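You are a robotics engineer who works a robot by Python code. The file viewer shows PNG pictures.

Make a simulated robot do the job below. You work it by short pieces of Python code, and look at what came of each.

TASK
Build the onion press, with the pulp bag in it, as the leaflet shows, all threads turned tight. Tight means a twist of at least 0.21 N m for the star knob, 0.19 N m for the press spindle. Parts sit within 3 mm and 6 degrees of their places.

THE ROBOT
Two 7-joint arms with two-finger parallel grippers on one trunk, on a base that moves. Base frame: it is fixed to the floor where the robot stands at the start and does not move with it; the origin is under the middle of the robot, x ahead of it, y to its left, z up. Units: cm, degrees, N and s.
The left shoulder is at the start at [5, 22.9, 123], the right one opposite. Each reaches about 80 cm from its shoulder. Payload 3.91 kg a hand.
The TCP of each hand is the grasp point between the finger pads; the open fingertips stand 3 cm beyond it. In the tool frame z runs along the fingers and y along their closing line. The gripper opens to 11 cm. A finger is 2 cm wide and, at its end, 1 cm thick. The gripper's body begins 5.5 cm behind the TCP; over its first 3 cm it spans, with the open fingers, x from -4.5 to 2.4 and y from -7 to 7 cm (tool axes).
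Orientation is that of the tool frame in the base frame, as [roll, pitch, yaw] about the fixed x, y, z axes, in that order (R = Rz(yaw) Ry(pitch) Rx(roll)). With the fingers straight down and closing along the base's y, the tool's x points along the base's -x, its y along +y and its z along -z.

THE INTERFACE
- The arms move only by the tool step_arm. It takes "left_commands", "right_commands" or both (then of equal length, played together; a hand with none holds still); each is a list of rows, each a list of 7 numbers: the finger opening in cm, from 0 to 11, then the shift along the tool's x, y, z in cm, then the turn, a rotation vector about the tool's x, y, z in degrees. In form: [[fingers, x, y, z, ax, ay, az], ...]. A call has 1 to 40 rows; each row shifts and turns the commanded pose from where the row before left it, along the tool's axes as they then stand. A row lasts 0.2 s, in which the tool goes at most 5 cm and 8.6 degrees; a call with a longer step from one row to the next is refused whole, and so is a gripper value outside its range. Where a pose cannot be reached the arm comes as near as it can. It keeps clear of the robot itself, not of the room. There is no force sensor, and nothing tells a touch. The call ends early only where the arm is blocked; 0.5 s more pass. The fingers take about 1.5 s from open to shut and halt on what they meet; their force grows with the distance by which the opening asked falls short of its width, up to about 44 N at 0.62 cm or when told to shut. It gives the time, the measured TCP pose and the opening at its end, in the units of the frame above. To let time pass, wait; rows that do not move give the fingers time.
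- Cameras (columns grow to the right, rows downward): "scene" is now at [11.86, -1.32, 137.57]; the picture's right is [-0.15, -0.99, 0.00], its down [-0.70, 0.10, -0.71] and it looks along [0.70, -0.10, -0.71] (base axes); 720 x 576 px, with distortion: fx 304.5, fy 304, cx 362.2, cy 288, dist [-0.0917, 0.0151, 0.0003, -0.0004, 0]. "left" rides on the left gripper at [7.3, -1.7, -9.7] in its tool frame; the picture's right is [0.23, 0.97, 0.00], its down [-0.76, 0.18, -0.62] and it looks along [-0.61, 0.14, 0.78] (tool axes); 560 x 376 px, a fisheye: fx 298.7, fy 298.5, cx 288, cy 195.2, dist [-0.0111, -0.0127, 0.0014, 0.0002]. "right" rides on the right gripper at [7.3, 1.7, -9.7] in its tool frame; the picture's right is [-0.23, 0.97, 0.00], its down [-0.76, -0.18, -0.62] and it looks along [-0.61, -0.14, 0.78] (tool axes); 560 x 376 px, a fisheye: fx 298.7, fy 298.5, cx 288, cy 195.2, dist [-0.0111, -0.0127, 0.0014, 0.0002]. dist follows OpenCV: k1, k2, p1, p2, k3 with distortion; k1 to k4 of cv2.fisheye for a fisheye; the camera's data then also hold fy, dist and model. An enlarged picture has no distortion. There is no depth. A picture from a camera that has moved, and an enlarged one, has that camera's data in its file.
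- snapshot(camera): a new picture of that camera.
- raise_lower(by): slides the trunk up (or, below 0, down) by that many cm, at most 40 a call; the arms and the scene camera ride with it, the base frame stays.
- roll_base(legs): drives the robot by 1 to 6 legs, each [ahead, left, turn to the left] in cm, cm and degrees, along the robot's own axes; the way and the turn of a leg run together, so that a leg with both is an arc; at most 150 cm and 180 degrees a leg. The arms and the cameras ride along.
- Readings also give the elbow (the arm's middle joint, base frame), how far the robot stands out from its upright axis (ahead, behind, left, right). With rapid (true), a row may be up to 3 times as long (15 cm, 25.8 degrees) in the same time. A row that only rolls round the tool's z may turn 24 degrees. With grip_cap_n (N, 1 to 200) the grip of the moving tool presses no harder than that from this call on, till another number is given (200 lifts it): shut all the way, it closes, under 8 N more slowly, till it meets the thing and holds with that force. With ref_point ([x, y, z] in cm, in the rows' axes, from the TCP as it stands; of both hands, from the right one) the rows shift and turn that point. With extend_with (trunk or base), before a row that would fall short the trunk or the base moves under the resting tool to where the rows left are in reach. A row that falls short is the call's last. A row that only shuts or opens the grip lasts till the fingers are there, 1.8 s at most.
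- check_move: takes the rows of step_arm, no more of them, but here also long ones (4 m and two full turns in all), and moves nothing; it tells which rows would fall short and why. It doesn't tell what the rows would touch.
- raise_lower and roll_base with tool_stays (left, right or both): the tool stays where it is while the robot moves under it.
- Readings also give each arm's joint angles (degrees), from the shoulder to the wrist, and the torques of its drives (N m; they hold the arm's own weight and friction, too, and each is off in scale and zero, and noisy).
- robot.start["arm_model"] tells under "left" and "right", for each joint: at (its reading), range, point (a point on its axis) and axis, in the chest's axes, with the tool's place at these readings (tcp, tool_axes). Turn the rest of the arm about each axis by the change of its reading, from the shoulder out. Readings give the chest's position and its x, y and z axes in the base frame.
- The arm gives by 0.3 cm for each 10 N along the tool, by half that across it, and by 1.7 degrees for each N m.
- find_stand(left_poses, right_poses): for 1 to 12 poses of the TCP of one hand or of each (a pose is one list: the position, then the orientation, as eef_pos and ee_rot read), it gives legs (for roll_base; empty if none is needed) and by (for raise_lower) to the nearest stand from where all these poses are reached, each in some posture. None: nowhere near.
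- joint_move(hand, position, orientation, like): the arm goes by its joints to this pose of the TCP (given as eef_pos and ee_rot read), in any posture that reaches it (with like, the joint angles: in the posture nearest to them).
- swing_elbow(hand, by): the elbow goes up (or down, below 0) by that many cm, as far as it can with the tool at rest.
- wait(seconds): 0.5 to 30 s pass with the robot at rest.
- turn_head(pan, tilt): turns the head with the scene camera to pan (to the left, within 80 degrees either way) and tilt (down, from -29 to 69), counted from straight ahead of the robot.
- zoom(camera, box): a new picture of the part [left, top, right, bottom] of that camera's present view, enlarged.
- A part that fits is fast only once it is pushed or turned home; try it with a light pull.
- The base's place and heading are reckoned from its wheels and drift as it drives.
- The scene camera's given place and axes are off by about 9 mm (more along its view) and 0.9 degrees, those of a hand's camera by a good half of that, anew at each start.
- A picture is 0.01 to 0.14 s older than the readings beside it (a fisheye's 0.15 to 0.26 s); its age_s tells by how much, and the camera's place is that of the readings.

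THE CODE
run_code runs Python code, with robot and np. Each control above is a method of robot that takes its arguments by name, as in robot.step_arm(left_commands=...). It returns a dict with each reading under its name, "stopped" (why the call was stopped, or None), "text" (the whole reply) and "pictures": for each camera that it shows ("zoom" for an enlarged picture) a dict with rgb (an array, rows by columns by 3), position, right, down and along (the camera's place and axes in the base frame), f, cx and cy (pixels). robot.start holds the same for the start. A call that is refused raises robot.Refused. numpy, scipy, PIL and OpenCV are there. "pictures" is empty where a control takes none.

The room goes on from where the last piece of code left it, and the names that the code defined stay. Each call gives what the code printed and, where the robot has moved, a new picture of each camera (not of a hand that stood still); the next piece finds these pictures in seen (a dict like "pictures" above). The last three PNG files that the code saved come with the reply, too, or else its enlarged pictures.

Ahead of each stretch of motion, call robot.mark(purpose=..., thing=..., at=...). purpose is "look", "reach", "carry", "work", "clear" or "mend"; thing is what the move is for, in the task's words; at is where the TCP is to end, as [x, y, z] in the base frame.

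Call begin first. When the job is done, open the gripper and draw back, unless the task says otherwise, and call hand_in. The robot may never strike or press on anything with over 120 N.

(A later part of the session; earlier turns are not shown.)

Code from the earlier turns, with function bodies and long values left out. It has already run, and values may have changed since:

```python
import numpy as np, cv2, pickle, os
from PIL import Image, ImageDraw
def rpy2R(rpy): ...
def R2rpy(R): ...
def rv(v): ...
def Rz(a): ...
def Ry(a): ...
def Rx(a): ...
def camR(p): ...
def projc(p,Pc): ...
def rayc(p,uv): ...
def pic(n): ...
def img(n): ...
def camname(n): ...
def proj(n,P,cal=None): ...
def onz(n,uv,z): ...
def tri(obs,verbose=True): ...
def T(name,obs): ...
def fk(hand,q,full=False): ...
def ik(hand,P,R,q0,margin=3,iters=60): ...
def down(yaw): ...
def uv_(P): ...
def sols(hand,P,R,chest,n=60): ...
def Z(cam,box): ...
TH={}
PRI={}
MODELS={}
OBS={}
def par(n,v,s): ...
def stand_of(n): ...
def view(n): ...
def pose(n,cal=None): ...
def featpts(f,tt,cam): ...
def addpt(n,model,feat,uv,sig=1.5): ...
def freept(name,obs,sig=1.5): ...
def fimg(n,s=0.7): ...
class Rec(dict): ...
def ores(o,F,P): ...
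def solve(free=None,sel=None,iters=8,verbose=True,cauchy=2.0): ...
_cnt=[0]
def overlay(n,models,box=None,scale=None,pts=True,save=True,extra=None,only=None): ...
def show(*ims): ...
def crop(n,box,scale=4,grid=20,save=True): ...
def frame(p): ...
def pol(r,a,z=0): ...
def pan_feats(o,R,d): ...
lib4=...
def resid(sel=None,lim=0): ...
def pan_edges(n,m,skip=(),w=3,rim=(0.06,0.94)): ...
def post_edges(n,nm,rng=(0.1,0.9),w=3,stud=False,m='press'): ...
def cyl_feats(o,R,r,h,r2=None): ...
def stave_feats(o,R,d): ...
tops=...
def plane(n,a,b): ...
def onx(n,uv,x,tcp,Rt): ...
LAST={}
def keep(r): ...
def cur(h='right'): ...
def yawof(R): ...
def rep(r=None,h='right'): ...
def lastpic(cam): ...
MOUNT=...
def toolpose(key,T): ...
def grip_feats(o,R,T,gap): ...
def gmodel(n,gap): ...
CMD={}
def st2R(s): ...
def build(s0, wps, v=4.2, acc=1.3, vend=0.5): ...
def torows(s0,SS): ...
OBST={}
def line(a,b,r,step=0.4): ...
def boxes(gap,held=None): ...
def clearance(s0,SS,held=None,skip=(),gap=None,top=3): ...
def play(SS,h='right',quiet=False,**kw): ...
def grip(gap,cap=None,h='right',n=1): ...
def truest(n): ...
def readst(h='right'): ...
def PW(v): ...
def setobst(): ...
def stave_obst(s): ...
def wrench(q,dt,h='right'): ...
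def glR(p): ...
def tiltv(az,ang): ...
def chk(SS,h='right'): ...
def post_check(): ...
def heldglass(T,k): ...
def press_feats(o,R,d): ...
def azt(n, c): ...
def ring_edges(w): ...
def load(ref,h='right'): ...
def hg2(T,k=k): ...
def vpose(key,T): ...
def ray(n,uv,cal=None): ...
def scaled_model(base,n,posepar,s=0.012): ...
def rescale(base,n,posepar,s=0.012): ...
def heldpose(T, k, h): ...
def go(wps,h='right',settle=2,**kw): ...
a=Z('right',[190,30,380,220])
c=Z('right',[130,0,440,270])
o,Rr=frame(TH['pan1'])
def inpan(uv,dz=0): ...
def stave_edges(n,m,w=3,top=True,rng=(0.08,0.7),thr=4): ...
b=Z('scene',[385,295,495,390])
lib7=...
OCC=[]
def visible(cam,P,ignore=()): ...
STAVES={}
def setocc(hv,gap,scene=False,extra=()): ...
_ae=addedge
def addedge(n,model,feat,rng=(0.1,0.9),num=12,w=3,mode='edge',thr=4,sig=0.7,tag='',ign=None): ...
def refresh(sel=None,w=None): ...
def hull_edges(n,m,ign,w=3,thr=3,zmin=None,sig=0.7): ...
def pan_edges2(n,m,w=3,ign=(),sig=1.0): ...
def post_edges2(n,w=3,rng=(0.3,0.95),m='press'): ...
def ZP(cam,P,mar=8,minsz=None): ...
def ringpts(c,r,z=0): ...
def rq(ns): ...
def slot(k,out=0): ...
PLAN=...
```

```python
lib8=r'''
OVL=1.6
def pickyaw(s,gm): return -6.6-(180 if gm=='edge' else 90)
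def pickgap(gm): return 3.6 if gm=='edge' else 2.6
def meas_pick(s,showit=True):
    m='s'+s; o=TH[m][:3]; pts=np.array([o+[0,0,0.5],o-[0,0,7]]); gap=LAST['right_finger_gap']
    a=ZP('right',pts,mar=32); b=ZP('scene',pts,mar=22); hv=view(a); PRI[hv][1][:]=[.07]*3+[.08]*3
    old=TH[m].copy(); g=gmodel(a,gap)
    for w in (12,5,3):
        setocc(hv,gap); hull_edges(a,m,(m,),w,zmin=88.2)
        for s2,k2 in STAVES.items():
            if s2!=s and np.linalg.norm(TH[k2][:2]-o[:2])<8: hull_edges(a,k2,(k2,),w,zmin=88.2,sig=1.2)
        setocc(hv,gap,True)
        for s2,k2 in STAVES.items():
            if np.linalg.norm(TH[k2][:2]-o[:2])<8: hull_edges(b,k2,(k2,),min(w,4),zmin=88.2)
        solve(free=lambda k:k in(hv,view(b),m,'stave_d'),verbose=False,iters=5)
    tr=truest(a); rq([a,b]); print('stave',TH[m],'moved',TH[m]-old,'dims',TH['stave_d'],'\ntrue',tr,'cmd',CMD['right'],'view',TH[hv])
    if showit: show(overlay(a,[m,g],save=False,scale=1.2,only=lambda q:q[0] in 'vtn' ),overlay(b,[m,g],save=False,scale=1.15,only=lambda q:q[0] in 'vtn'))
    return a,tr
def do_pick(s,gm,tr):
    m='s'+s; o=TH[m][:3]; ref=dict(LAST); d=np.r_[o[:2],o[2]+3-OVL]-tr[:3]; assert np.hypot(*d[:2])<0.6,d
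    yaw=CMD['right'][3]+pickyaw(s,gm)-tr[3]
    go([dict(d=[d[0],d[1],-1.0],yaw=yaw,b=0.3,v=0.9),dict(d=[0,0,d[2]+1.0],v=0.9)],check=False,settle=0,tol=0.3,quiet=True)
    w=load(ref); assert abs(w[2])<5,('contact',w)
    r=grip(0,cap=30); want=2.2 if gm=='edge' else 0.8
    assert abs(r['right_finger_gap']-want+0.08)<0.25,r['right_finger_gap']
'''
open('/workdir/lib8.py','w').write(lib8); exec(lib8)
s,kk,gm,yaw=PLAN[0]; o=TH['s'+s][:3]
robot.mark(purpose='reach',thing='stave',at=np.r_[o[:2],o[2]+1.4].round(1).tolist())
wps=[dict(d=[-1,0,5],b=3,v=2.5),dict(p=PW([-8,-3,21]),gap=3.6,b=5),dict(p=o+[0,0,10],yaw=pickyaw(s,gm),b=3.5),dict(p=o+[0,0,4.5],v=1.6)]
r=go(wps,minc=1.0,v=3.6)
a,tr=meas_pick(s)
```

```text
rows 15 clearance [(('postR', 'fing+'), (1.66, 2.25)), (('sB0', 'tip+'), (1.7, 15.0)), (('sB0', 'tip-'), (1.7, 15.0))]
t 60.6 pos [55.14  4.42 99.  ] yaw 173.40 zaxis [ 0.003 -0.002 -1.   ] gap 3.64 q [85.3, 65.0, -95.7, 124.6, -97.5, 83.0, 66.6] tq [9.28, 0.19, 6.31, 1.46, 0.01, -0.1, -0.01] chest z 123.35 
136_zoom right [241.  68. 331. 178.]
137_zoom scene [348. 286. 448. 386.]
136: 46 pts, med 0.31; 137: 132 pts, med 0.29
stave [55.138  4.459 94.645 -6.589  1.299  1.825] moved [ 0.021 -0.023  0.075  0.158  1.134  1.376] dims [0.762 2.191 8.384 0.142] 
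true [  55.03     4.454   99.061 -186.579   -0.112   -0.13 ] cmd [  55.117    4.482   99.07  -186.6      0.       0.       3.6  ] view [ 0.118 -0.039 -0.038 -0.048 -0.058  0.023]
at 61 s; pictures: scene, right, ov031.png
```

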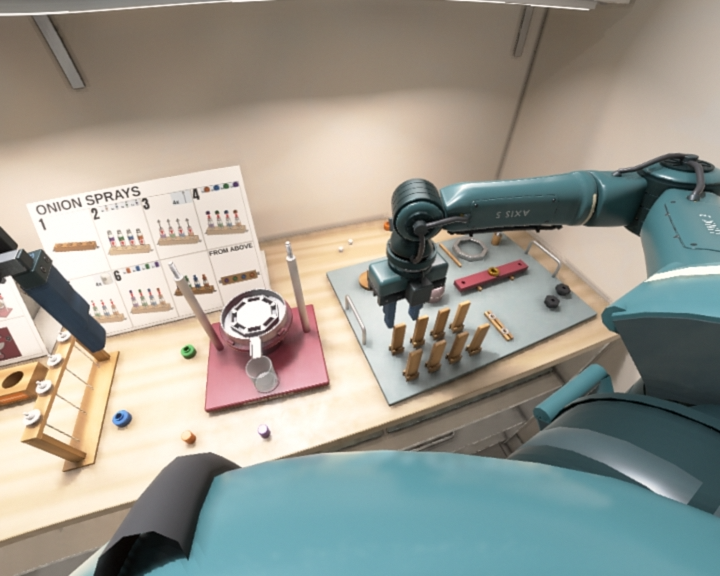

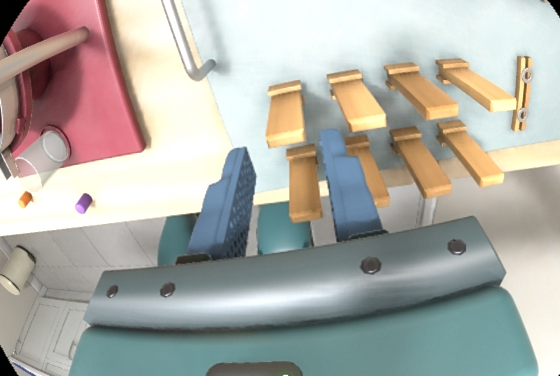

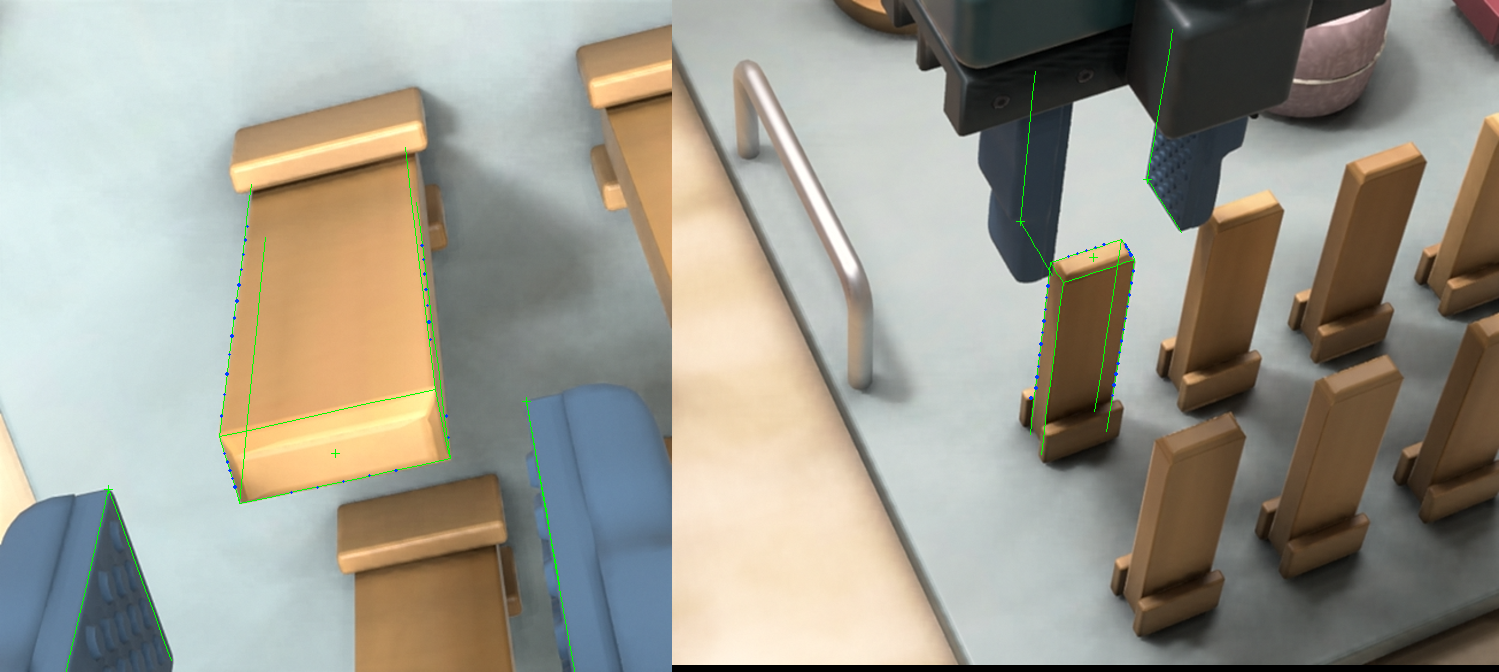

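```python
src=lib4[lib4.index('def addedge('):lib4.index('class Rec')].replace('def addedge(','def _ae(').replace("elif mode=='+':","elif mode=='wood': sc=np.abs(g[:,1]-g[:,2])\n        elif mode=='red': sc=np.abs(g[:,0]-g[:,1])\n        elif mode=='+':")
exec(src)
exec(lib7[lib7.index('def hull_edges'):lib7.index('def pan_edges2')].replace("w,'edge',thr","w,'wood',thr").replace('thr=3','thr=1.5'))
for s_ in tops:
    PRI['s'+s_][0][3:]=[-6.6,0,0]; PRI['s'+s_][1][3:]=[.4,.12,.12]
def refit_pick(s,a,b,gap):
    m='s'+s; hv=view(a); o=TH[m][:3]
    for w in (8,4):
        setocc(hv,gap); hull_edges(a,m,(m,),w,zmin=88.2); setocc(hv,gap,True); hull_edges(b,m,(m,),3,zmin=88.2)
        solve(free=lambda k:k in(hv,view(b),m,'stave_d'),verbose=False,iters=5)
    rq([a,b]); print(TH[m],TH['stave_d'],truest(a),TH[hv]); return truest(a)
tr=refit_pick(s,'136_zoom','137_zoom',3.64)
overlay(a,['s'+s],scale=1.2,only=lambda q:q[0] in 'vtu')
do_pick(s,gm,tr)
```

```text
136: 45 pts, med 0.27; 137: 132 pts, med 0.31
[55.096  4.487 94.671 -6.7    0.131  0.07 ] [0.766 2.188 8.405 0.158] [  55.029    4.466   99.132 -186.578   -0.175   -0.092] [ 0.123 -0.015  0.031 -0.112 -0.02   0.023]
t 63.3 pos [55.2   4.52 96.03] yaw 173.50 zaxis [ 0.004 -0.    -1.   ] gap 2.11 q [82.0, 63.9, -98.6, 122.8, -101.8, 78.7, 66.8] tq [8.92, 0.27, 6.34, 1.36, 0.02, -0.04, -0.01] chest z 123.68
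at 63 s; pictures: scene, right, ov032.png
```

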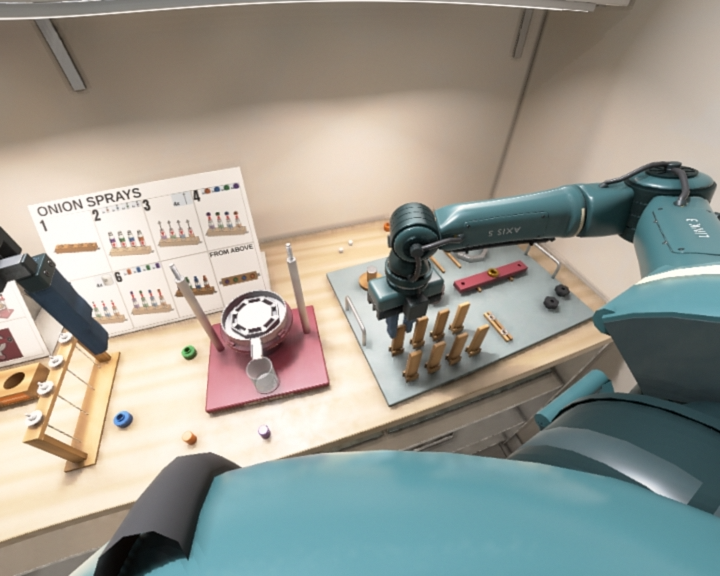

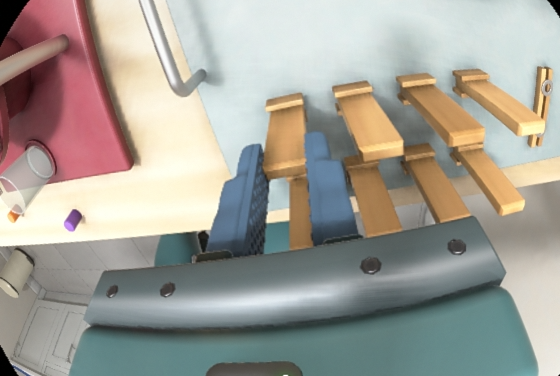

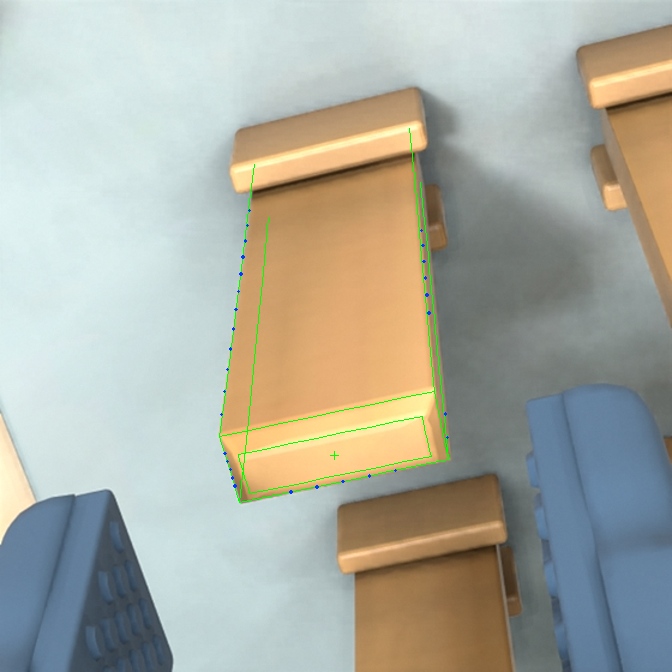

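```python
lib9=r'''
def heldbox(gm): 
    return ([-.4,-1.1,1.2],[.4,1.1,9.85]) if gm=='edge' else ([-1.1,-.4,1.2],[1.1,.4,9.85])
def placeT(kk):
    P,th=slot(kk); return np.r_[P[:2],P[2]-1.3+TH['stave_d'][2]+3-OVL]
def meas_place(s,kk,gm,tag='',showit=True):
    P,th=slot(kk); gap=LAST['right_finger_gap']+0.1; p,R=cur(); h='h_'+s+tag
    a=ZP('right',np.array([p+R@[0,0,1.5],p+R@[1,0,10.5]]),mar=30,minsz=110); c=Z('right',[150,0,430,230]); b=ZP('scene',np.vstack([ringpts(TH['pan1'][:3],6),p-[0,0,1]]),mar=6)
    hv=view(a); PRI[hv][1][:]=[.08]*3+[.08]*3
    par(h,[0,0,3-OVL,0 if gm=='edge' else 90,0,0],[.08,.03,.08,.7,.4,.5]); m='m'+h
    MODELS[m]=lambda T:stave_feats(*heldpose(T,hv,h),T['stave_d']); g=gmodel(a,gap)
    for w in (8,4,3):
        o,Rs=heldpose(TH,hv,h); ex=[('held',o,Rs,[-.5,-1.2,-8.5],[.5,1.2,0.1])]
        setocc(hv,gap,extra=ex); hull_edges(a,m,('held',),w); pan_edges2(c,'pan1',max(3,w-2)); post_edges2(c,w)
        setocc(hv,gap,True,extra=ex); hull_edges(b,m,('held',),min(w,5)); pan_edges2(b,'pan1',3); post_edges2(b,3)
        solve(free=lambda k:k in(hv,view(b),h),sel=lambda q:q[0] in(a,b,c),verbose=False,iters=5)
    o,Rs=heldpose(TH,hv,h); bot=o-Rs[:,2]*TH['stave_d'][2]; e=(bot-P)@Rz(th); dy=(np.degrees(np.arctan2(Rs[1,0],Rs[0,0]))-th+90)%180-90
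    rq([a,c,b]); print('in hand',TH[h],'true',truest(a),'cmd',CMD['right'],'\nfoot rel slot (radial,tangential,up)',e,'yaw err %.2f'%dy,'axis',Rs[:,2],'view',TH[hv])
    MODELS['slot']=lambda T:{'s%d'%i:('seg',P+Rz(th)@q0,P+Rz(th)@q1) for i,(q0,q1) in enumerate(zip(np.array([[.5,1.19,0],[-.5,1.19,0],[-.5,-1.19,0],[.5,-1.19,0]]),np.array([[-.5,1.19,0],[-.5,-1.19,0],[.5,-1.19,0],[.5,1.19,0]])))}
    if showit: show(overlay(a,[m,'slot'],save=False,scale=1.2,only=lambda q:q[0] in 'vbs'),overlay(c,['pan1'],save=False,scale=1.2,only=lambda q:q[:2] in('om','ri')),overlay(b,[m,'slot'],save=False,scale=1.15,only=lambda q:q[0] in 'vbs'))
    return dict(a=a,bot=bot,e=e,dy=dy,ax=Rs[:,2],P=P,th=th,o=o)
'''
open('/workdir/lib9.py','w').write(lib9); exec(lib9)
STAVES.pop(s); OBST.pop('s'+s); Tt=placeT(kk)
robot.mark(purpose='carry',thing='stave',at=Tt.round(1).tolist())
wps=[dict(d=[0,0,2.2],b=0.6,v=1.0),dict(d=[0,0.5,7],b=4,v=2.5),dict(p=PW([-8,-8,23]),yaw=-125,b=5),dict(p=Tt+[0,0,6.5],yaw=yaw,b=2.5),dict(p=Tt+[0,0,1.9],v=1.0)]
r=go(wps,held=heldbox(gm),hgap=2.2,minc=0.6,v=3.6)
M=meas_place(s,kk,gm)
```

```text
rows 21 clearance [(('sB1', 'fing+'), (1.14, 0.0)), (('sB1', 'tip+'), (1.39, 1.25)), (('postR', 'body'), (1.55, 21.0))]
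t 68.0 pos [ 69.17  23.37 105.29] yaw -103.80 zaxis [-0.     0.005 -1.   ] gap 2.11 q [90.1, 20.9, -88.8, 83.1, -89.9, 91.1, -14.0] tq [14.47, 0.31, 6.98, 0.74, -0.09, -0.24, -0.1] chest z 123.59 
143_zoom right [230.  61. 340. 200.]
144_zoom right [150   0 430 230]
145_zoom scene [204. 258. 304. 358.]
143: 27 pts, med 0.27; 144: 132 pts, med 0.29; 145: 188 pts, med 0.24
in hand [ 0.058  0.013  1.338 -0.289  0.369 -0.533] true [  69.036   23.377  105.379 -103.898    0.223    0.103] cmd [  69.099   23.355  105.372 -103.9      0.       0.       0.   ] 
foot rel slot (radial,tangential,up) [-0.019 -0.025  0.67 ] yaw err -0.28 axis [-0.002  0.007  1.   ] view [-0.03   0.061  0.039  0.027  0.081  0.065]
at 68 s; pictures: scene, right
```

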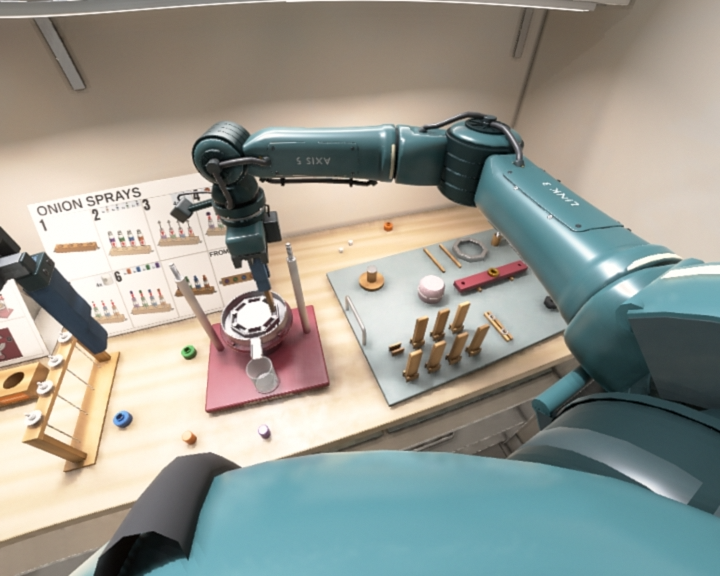

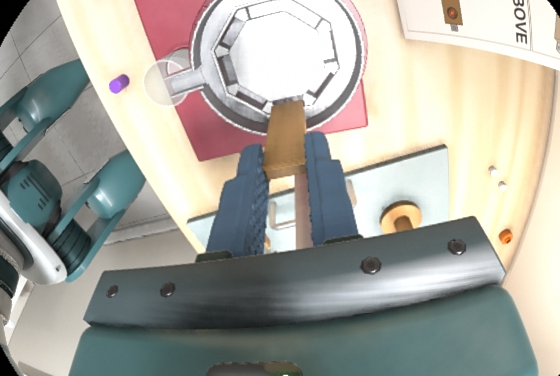

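```python
def show(*ims):
    im=Image.new('RGB',(sum(i.size[0] for i in ims),max(i.size[1] for i in ims))); x=0
    for i in ims: im.paste(i,(x,0)); x+=i.size[0]
    if im.size[0]>1900: im=im.resize((1900,int(im.size[1]*1900/im.size[0])),Image.LANCZOS)
    _cnt[0]+=1; im.save('ov%03d.png'%_cnt[0])
show(overlay(143,['mh_B0','slot'],save=False,scale=1.5,only=lambda q:q[0] in 'vbs'),overlay(145,['mh_B0','slot'],box=(300,100,620,420),save=False,scale=2.6,only=lambda q:q[0] in 'vbs'))
```

```text
at 68 s; pictures: ov034.png
```

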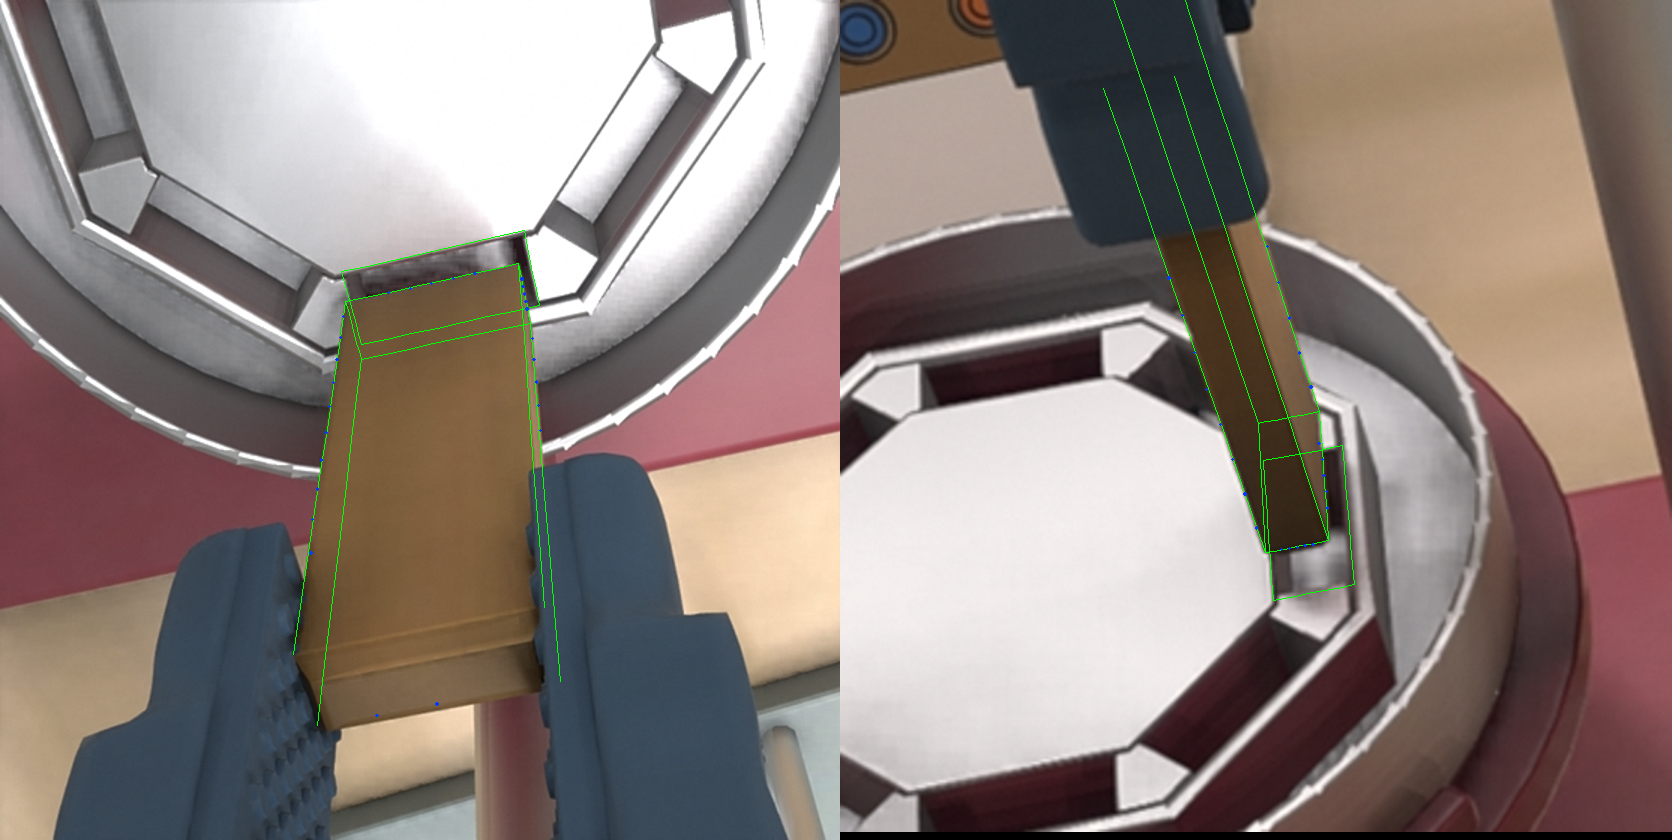

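```python
def do_insert(M,extra=0.03):
    ref=dict(LAST); d=M['P']-M['bot']; assert np.hypot(*d[:2])<0.6,d
    go([dict(d=[d[0],d[1],-0.25],yaw=CMD['right'][3]-M['dy'],b=0.1,v=0.4),dict(d=[0,0,d[2]+0.25-1.3-extra],v=0.5)],check=False,settle=1,tol=1.5)
    w=load(ref); e=readst()[:3]-CMD['right'][:3]; print('load',w.round(1),'err',e); return w,e
def release(s,kk,gm):
    robot.mark(purpose='clear',thing='stave',at=(CMD['right'][:3]+[0,0,5]).round(1).tolist())
    grip(3.2 if gm=='edge' else 1.7)
    P,th=slot(kk); k='q'+str(kk); par(k,[P[0],P[1],P[2]-1.3+TH['stave_d'][2],th,0,0],[.15,.15,.1,2,1,1]); MODELS[k]=lambda T:stave_feats(*frame(T[k]),T['stave_d'])
    STAVES[k]=k; OBST[k]=stave_obst(TH[k])
w,e=do_insert(M)
if abs(w[2])<8 and abs(e[2])<0.3: release(s,kk,gm)
Z('scene',[215,260,305,350]); Z('right',[230,60,340,200])
```

```text
t 69.3 pos [ 69.11  23.27 103.43] yaw -103.80 zaxis [ 0.002  0.007 -1.   ] gap 2.11 q [88.3, 21.2, -89.8, 83.4, -91.4, 89.2, -14.0] tq [13.44, 0.23, 6.11, 0.83, -0.04, -0.1, -0.03] chest z 123.6 
load [ 0.6 -0.1  2.1  0.2  0.   0.1] err [-0.009 -0.061  0.059]
t 69.9 pos [ 69.07  23.26 103.28] yaw -103.80 zaxis [-0.002  0.    -1.   ] gap 3.21 q [88.2, 21.0, -89.9, 83.2, -91.5, 89.3, -14.2] tq [15.04, -0.48, 7.31, 0.53, 0.01, -0.15, -0.01] chest z 123.59 
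149_zoom scene [215 260 305 350]
150_zoom right [230  60 340 200]
at 70 s; pictures: scene, right, 149_zoom.png, 150_zoom.png
```

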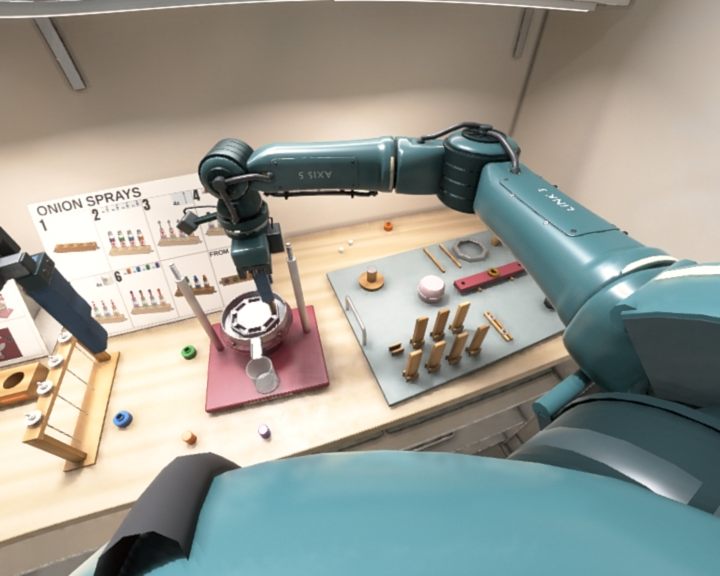

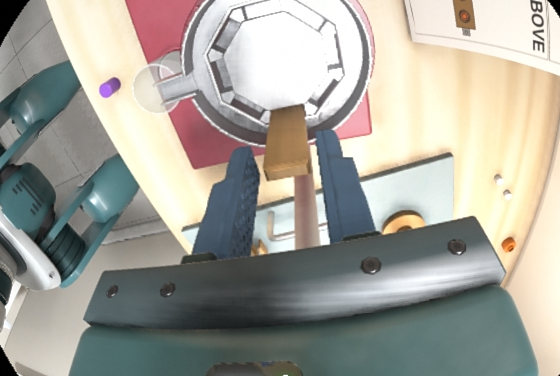

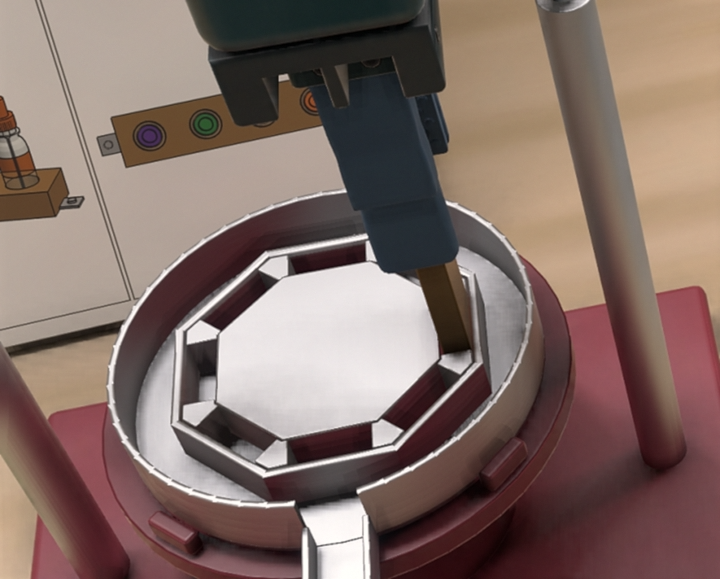

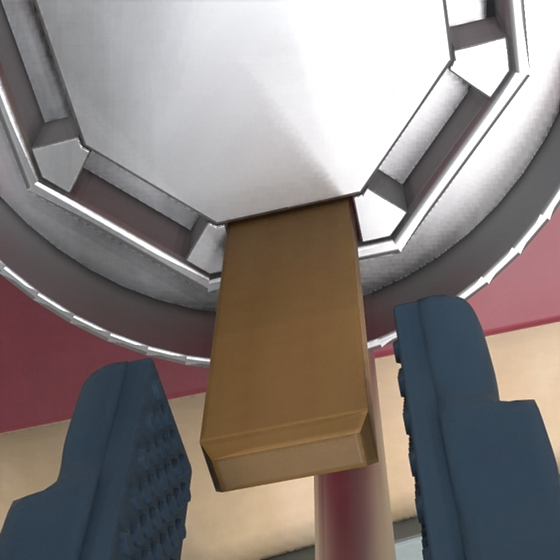

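```python
def to_pick(i):
    s,kk,gm,yaw=PLAN[i]; o=TH['s'+s][:3]; c=(CMD['right'][:3]-PW([0,0,0]))@Rz(TH['press'][3])
    robot.mark(purpose='reach',thing='stave',at=np.r_[o[:2],o[2]+1.4].round(1).tolist())
    y0=CMD['right'][3]; y1=pickyaw(s,gm)
    wps=[dict(d=[0,0,2.3],b=0.5,v=1.2),dict(d=[0,0,3],b=2.5,v=2.5),dict(p=PW([-9,min(c[1],0)-4,22.5]),yaw=y0+(y1-y0)*0.3,gap=pickgap(gm),b=6),dict(p=o+[0.5,0.5,10],yaw=y1,b=3.5),dict(p=o+[0,0,4.5],v=1.6)]
    go(wps,minc=0.25,v=3.8)
    return meas_pick(s)
def to_slot(i,zt=None,out=0,extra=()):
    s,kk,gm,yaw=PLAN[i]; STAVES.pop(s,None); OBST.pop('s'+s,None); Tt=placeT(kk); P,th=slot(kk); y0=CMD['right'][3]
    robot.mark(purpose='carry',thing='stave',at=Tt.round(1).tolist())
    zt=zt or 115; u=pol(out,th)
    wps=[dict(d=[0,0,2.2],b=0.6,v=1.0),dict(d=[0,0.5,9],b=4,v=2.8),dict(p=np.r_[PW([-9,-8,0])[:2],zt],yaw=y0+(yaw-y0)*0.7,b=6),*extra,dict(p=np.r_[(Tt+u)[:2],zt],yaw=yaw,b=2.0)]
    if out: wps+=[dict(p=Tt+u+[0,0,2.9],v=1.8,b=0.8),dict(p=Tt+[0,0,2.3],v=0.7)]
    else: wps+=[dict(p=Tt+[0,0,5],v=1.8,b=1),dict(p=Tt+[0,0,1.9],v=1.0)]
    go(wps,held=heldbox(gm),hgap=2.2 if gm=='edge' else 0.8,minc=0.2,v=3.8)
    return meas_place(s,kk,gm)
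i=1; s,kk,gm,yaw=PLAN[i]
a,tr=to_pick(i)
```

```text
rows 20 clearance [(('postR', 'body'), (0.31, 0.0)), (('q2', 'tip-'), (0.33, 1.25)), (('q2', 'tip+'), (0.37, 0.0))]
t 74.4 pos [49.1   5.16 99.1 ] yaw 173.60 zaxis [ 0.002  0.002 -1.   ] gap 3.56 q [79.9, 70.5, -92.2, 137.1, -101.0, 84.4, 73.5] tq [6.69, 1.16, 5.16, 1.52, -0.1, -0.22, -0.08] chest z 123.59 
153_zoom right [242.  66. 332. 177.]
154_zoom scene [364. 312. 464. 412.]
153: 33 pts, med 0.52; 154: 56 pts, med 0.18
stave [49.138  5.149 94.648 -6.53   0.079  0.068] moved [-0.005  0.    -0.03  -0.525 -0.121 -0.36 ] dims [0.77  2.192 8.404 0.16 ] 
true [  49.032    5.196   99.125 -186.459    0.128    0.003] cmd [  49.143    5.149   99.178 -186.6      0.       0.       3.6  ] view [-0.022 -0.082  0.059 -0.125  0.049  0.032]
at 74 s; pictures: scene, right, ov035.png
```

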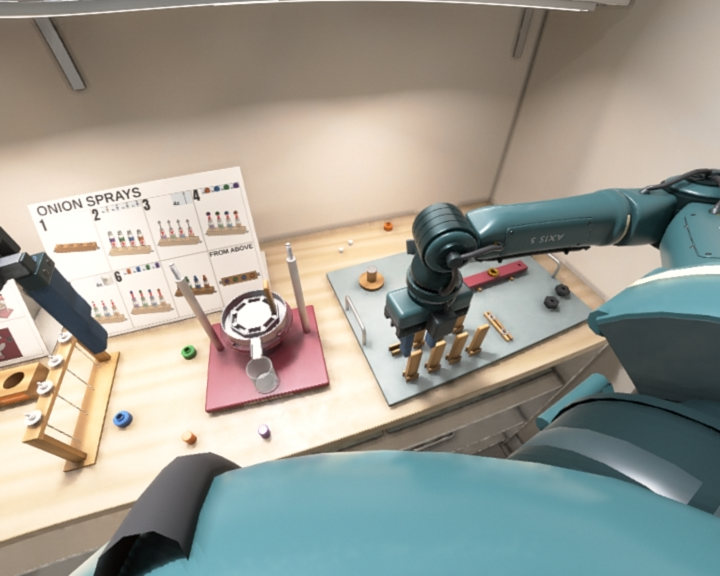

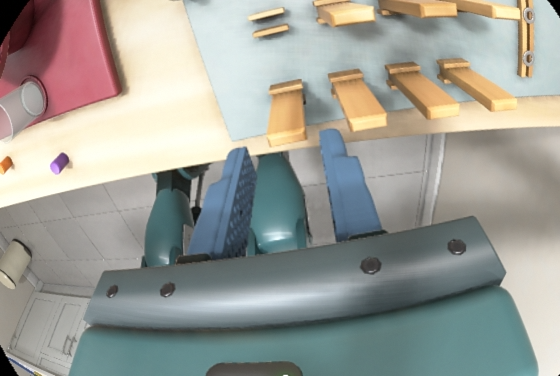

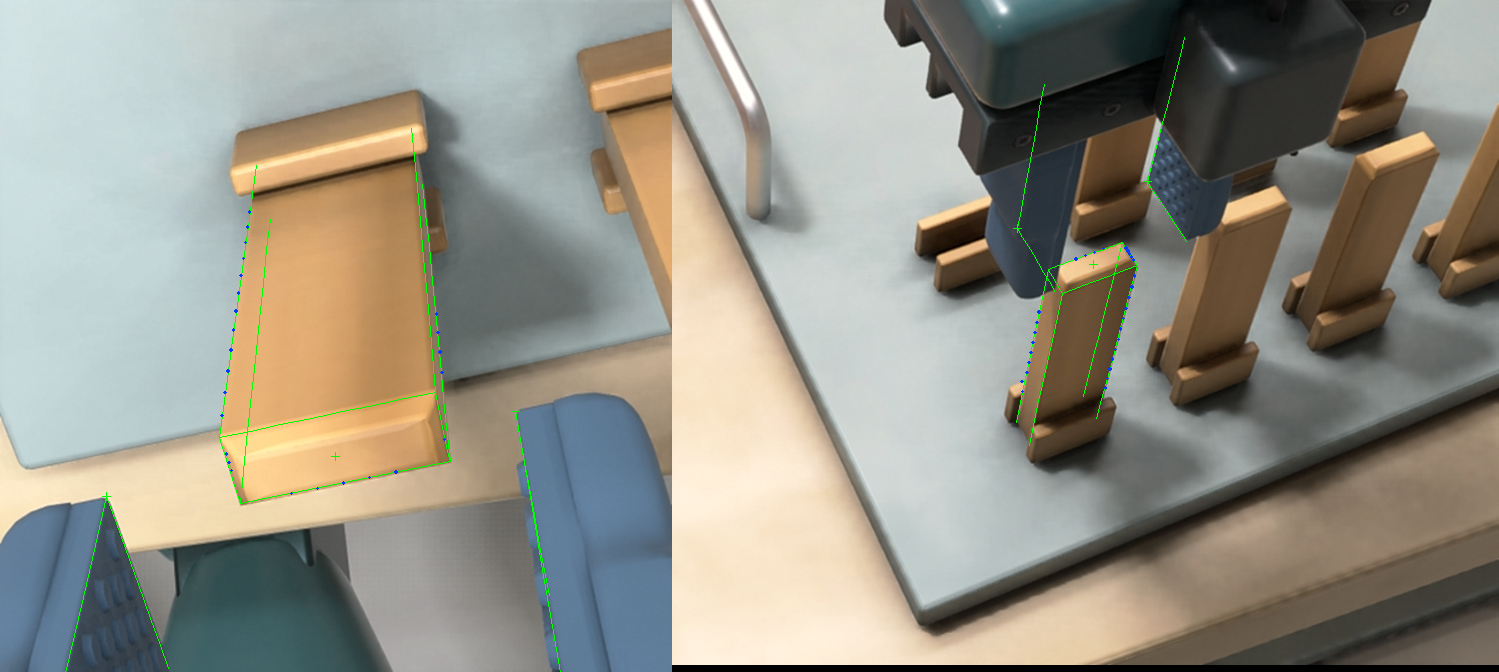

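```python
do_pick(s,gm,tr)
M=to_slot(i,zt=110)
```

```text
t 76.9 pos [49.18  5.17 96.09] yaw 173.20 zaxis [ 0.     0.004 -1.   ] gap 2.11 q [76.1, 69.7, -93.7, 135.5, -105.4, 81.8, 73.9] tq [7.36, 1.41, 5.41, 2.05, -0.01, -0.12, -0.05] chest z 122.92 
rows 24 clearance [(('sF1', 'fing+'), (1.09, 0.0)), (('sF1', 'tip+'), (1.31, 1.25)), (('panrim', 'held'), (1.59, 24.0))]
t 82.2 pos [ 70.99  30.28 105.22] yaw -104.00 zaxis [-0.002  0.    -1.   ] gap 2.11 q [88.5, 7.1, -86.2, 68.5, -92.6, 92.9, -14.9] tq [15.39, -0.6, 6.66, 0.77, -0.01, -0.11, -0.05] chest z 123.63 
159_zoom right [230.  61. 340. 200.]
160_zoom right [150   0 430 230]
161_zoom scene [202. 262. 302. 362.]
159: 30 pts, med 0.16; 160: 78 pts, med 0.16; 161: 186 pts, med 0.23
in hand [ 0.022  0.013  1.301 -0.125 -0.047 -0.115] true [  70.743   30.358  105.3   -104.064    0.046    0.109] cmd [  70.839   30.383  105.371 -103.9      0.       0.       0.   ] 
foot rel slot (radial,tangential,up) [-0.039  0.1    0.629] yaw err -0.28 axis [0.003 0.001 1.   ] view [-0.043  0.091  0.049 -0.04   0.022 -0.042]
at 82 s; pictures: scene, right, ov036.png
```

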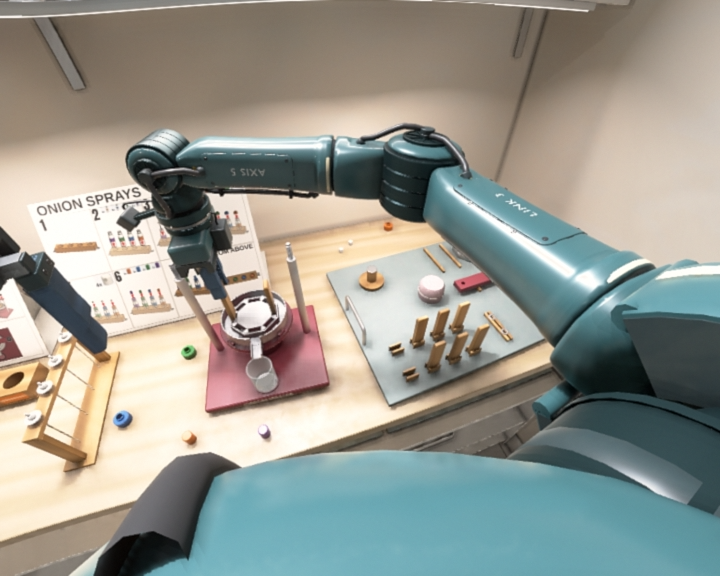

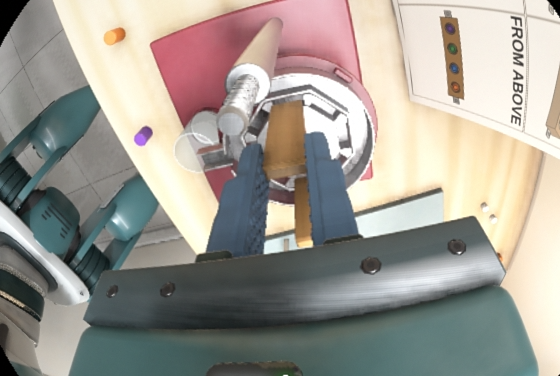

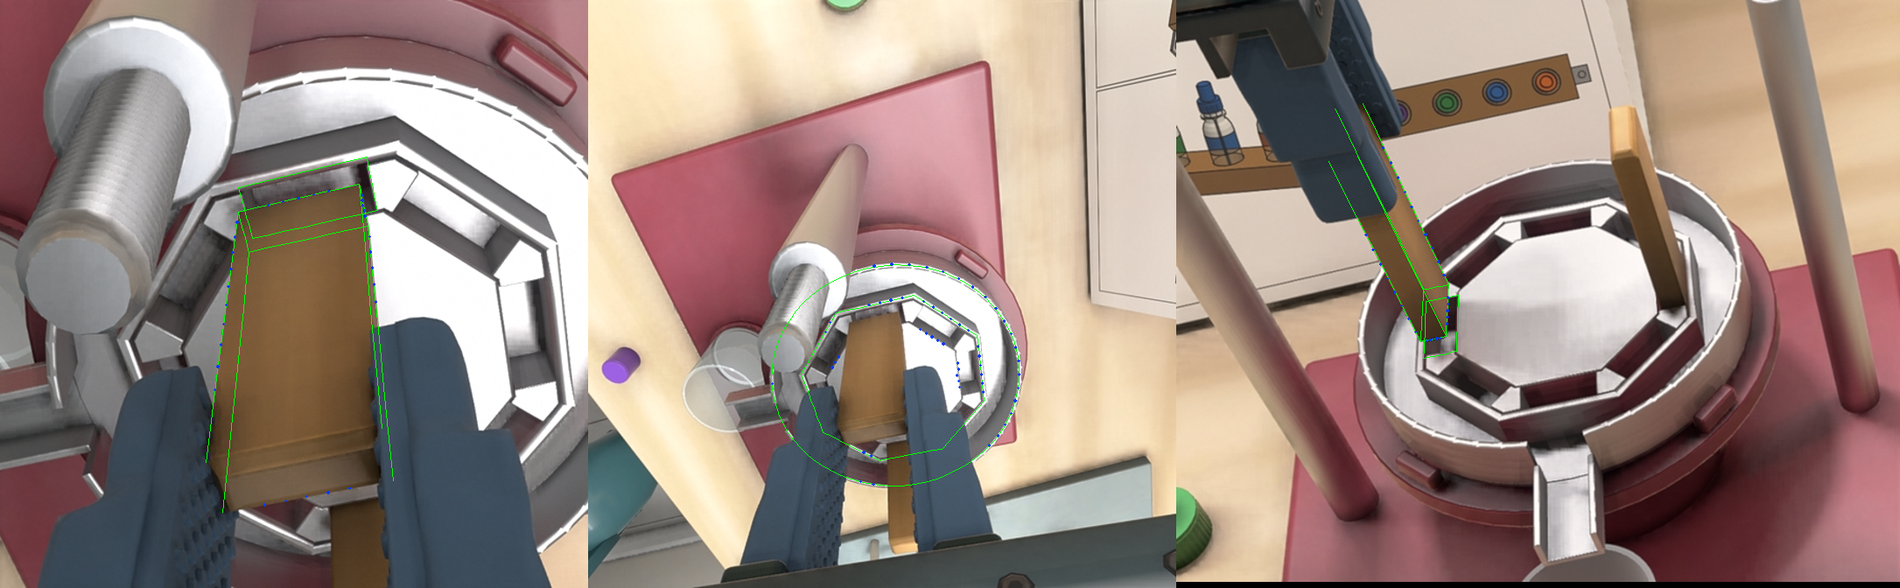

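```python
studpic=Z('right',[205,55,285,145])
w,e=do_insert(M)
assert abs(w[2])<8 and abs(e[2])<0.3
release(s,kk,gm)
i=2; s,kk,gm,yaw=PLAN[i]
a,tr=to_pick(i)
overlay(studpic,['press'],scale=1.5,only=lambda q:'L' in q)
```

```text
163_zoom right [205  55 285 145]
t 83.5 pos [ 70.95  30.35 103.46] yaw -104.00 zaxis [-0.    -0.002 -1.   ] gap 2.11 q [86.9, 7.0, -87.2, 68.1, -93.7, 91.2, -15.2] tq [14.17, -0.12, 5.86, 0.85, -0.09, -0.34, -0.07] chest z 123.63 
load [ 1.5  1.8  3.1 -0.4  0.5 -0. ] err [ 0.005 -0.047  0.048]
t 84.1 pos [ 71.06  30.26 103.3 ] yaw -103.50 zaxis [-0.002 -0.001 -1.   ] gap 3.15 q [86.8, 7.0, -87.3, 68.2, -93.8, 91.1, -15.6] tq [15.18, 0.09, 6.6, 1.1, 0.02, -0.16, -0.08] chest z 123.62 
rows 20 clearance [(('q6', 'tip-'), (0.25, 1.25)), (('q6', 'tip+'), (0.45, 0.0)), (('q6', 'fing-'), (0.72, 0.0))]
t 89.0 pos [54.74 -0.07 99.06] yaw -96.70 zaxis [-0.    -0.002 -1.   ] gap 2.65 q [75.1, 73.0, -84.7, 123.9, -98.6, 85.1, -32.5] tq [7.49, 2.16, 6.11, 1.61, -0.1, -0.23, -0.01] chest z 123.63 
167_zoom right [240.  68. 330. 180.]
168_zoom scene [370. 278. 470. 378.]
167: 41 pts, med 0.27; 168: 118 pts, med 0.27
stave [54.569 -0.193 94.68  -6.222 -0.094 -0.069] moved [ 0.004  0.     0.069  0.275 -0.047 -0.071] dims [0.775 2.191 8.407 0.164] 
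true [ 54.517  -0.17   99.025 -96.641  -0.151   0.064] cmd [ 54.565  -0.194  99.111 -96.6     0.      0.      2.6  ] view [-0.063 -0.027 -0.016  0.019  0.093 -0.001]
at 89 s; pictures: scene, right, ov037.png, ov038.png
```

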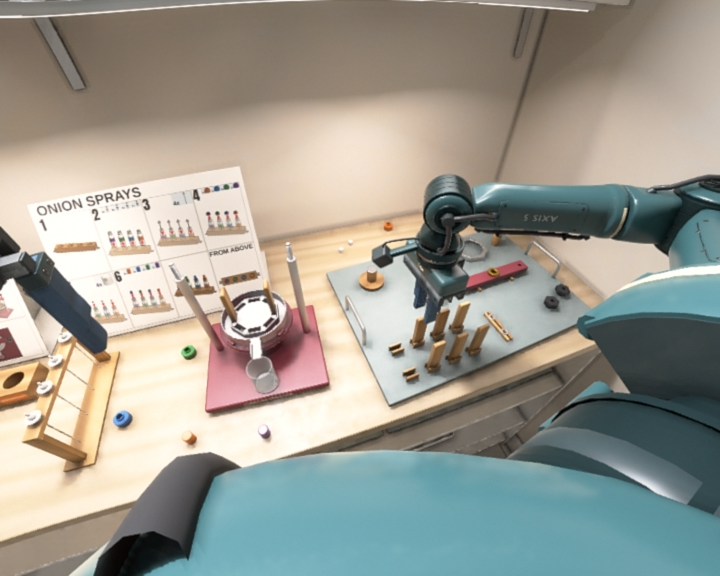

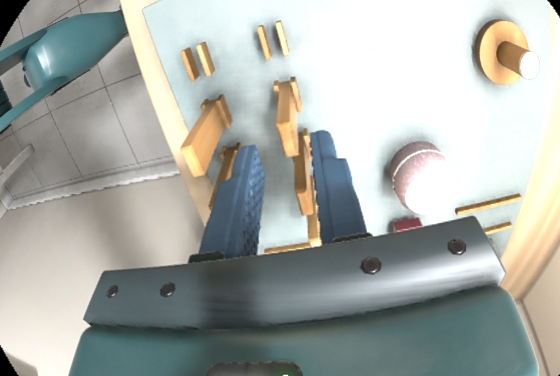

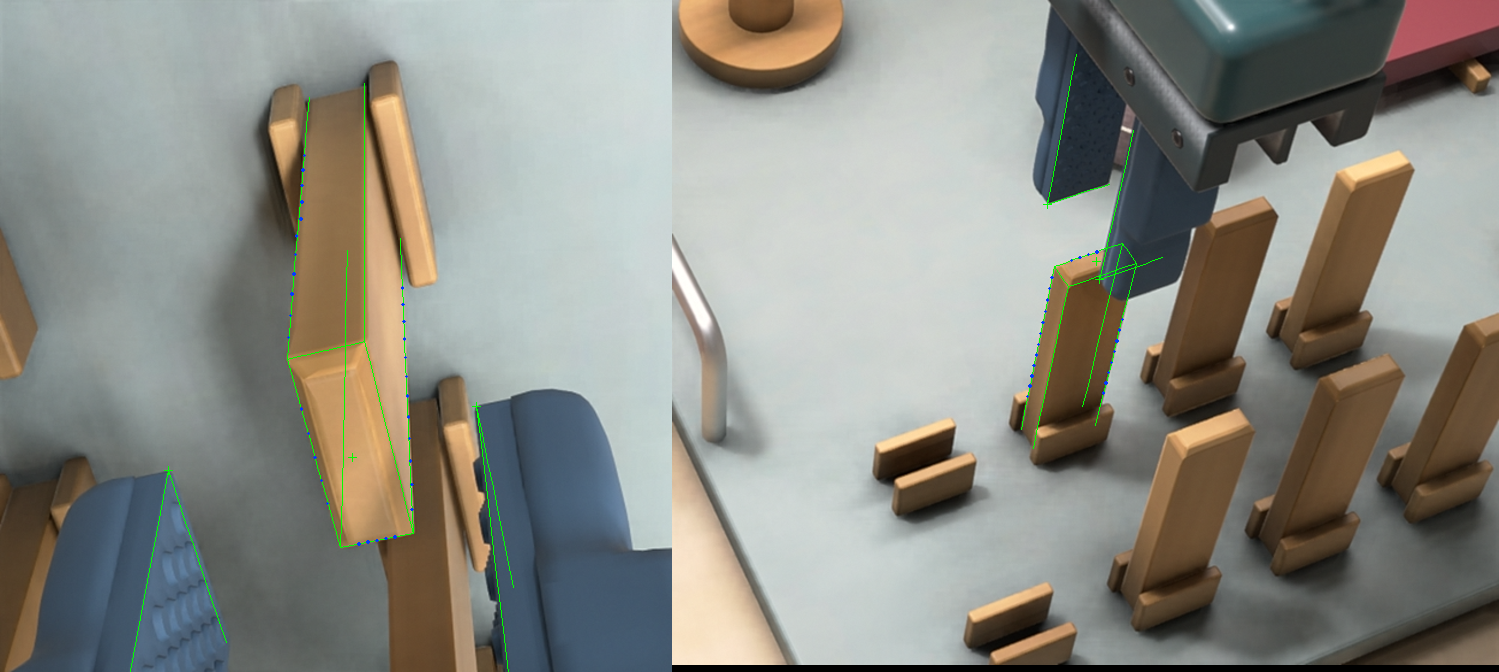

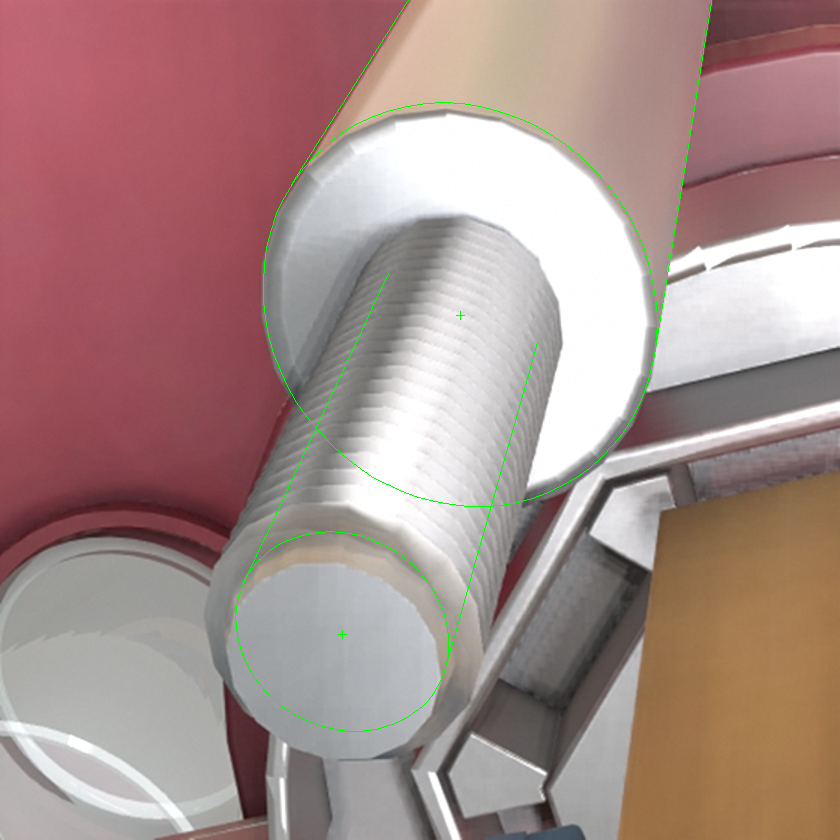

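```python
PRI['press_d'][0][13]=0.39; TH['press_d'][13]=0.39
do_pick(s,gm,tr)
M=to_slot(i,zt=114,out=1.2)
```

```text
t 91.4 pos [54.58 -0.26 96.15] yaw -96.70 zaxis [-0.    -0.002 -1.   ] gap 0.67 q [72.3, 72.4, -86.2, 122.9, -101.7, 82.0, -32.4] tq [8.21, 1.95, 6.27, 1.57, -0.01, -0.14, -0.05] chest z 122.99 
rows 24 clearance [(('q6', 'held'), (0.45, 24.0)), (('q6', 'tip-'), (1.03, 24.0)), (('panrim', 'held'), (1.28, 22.75))]
t 96.7 pos [ 73.03  28.71 105.64] yaw -59.10 zaxis [ 0.004  0.    -1.   ] gap 0.67 q [90.2, 7.5, -86.5, 63.7, -91.4, 93.1, -64.7] tq [15.93, -0.56, 6.35, 0.34, 0.09, -0.04, -0.08] chest z 122.79 
173_zoom right [230.  61. 340. 200.]
174_zoom right [150   0 430 230]
175_zoom scene [204. 255. 304. 355.]
173: 17 pts, med 0.22; 174: 120 pts, med 0.30; 175: 167 pts, med 0.20
in hand [ 0.012  0.008  1.423 90.171  0.176 -0.373] true [ 73.015  28.697 105.69  -59.168   0.189  -0.017] cmd [ 73.069  28.739 105.773 -58.9     0.      0.      0.   ] 
foot rel slot (radial,tangential,up) [-0.014 -0.024  0.893] yaw err -0.09 axis [-0.006  0.001  1.   ] view [ 0.061  0.127  0.093  0.002  0.101 -0.012]
at 97 s; pictures: scene, right, ov039.png
```

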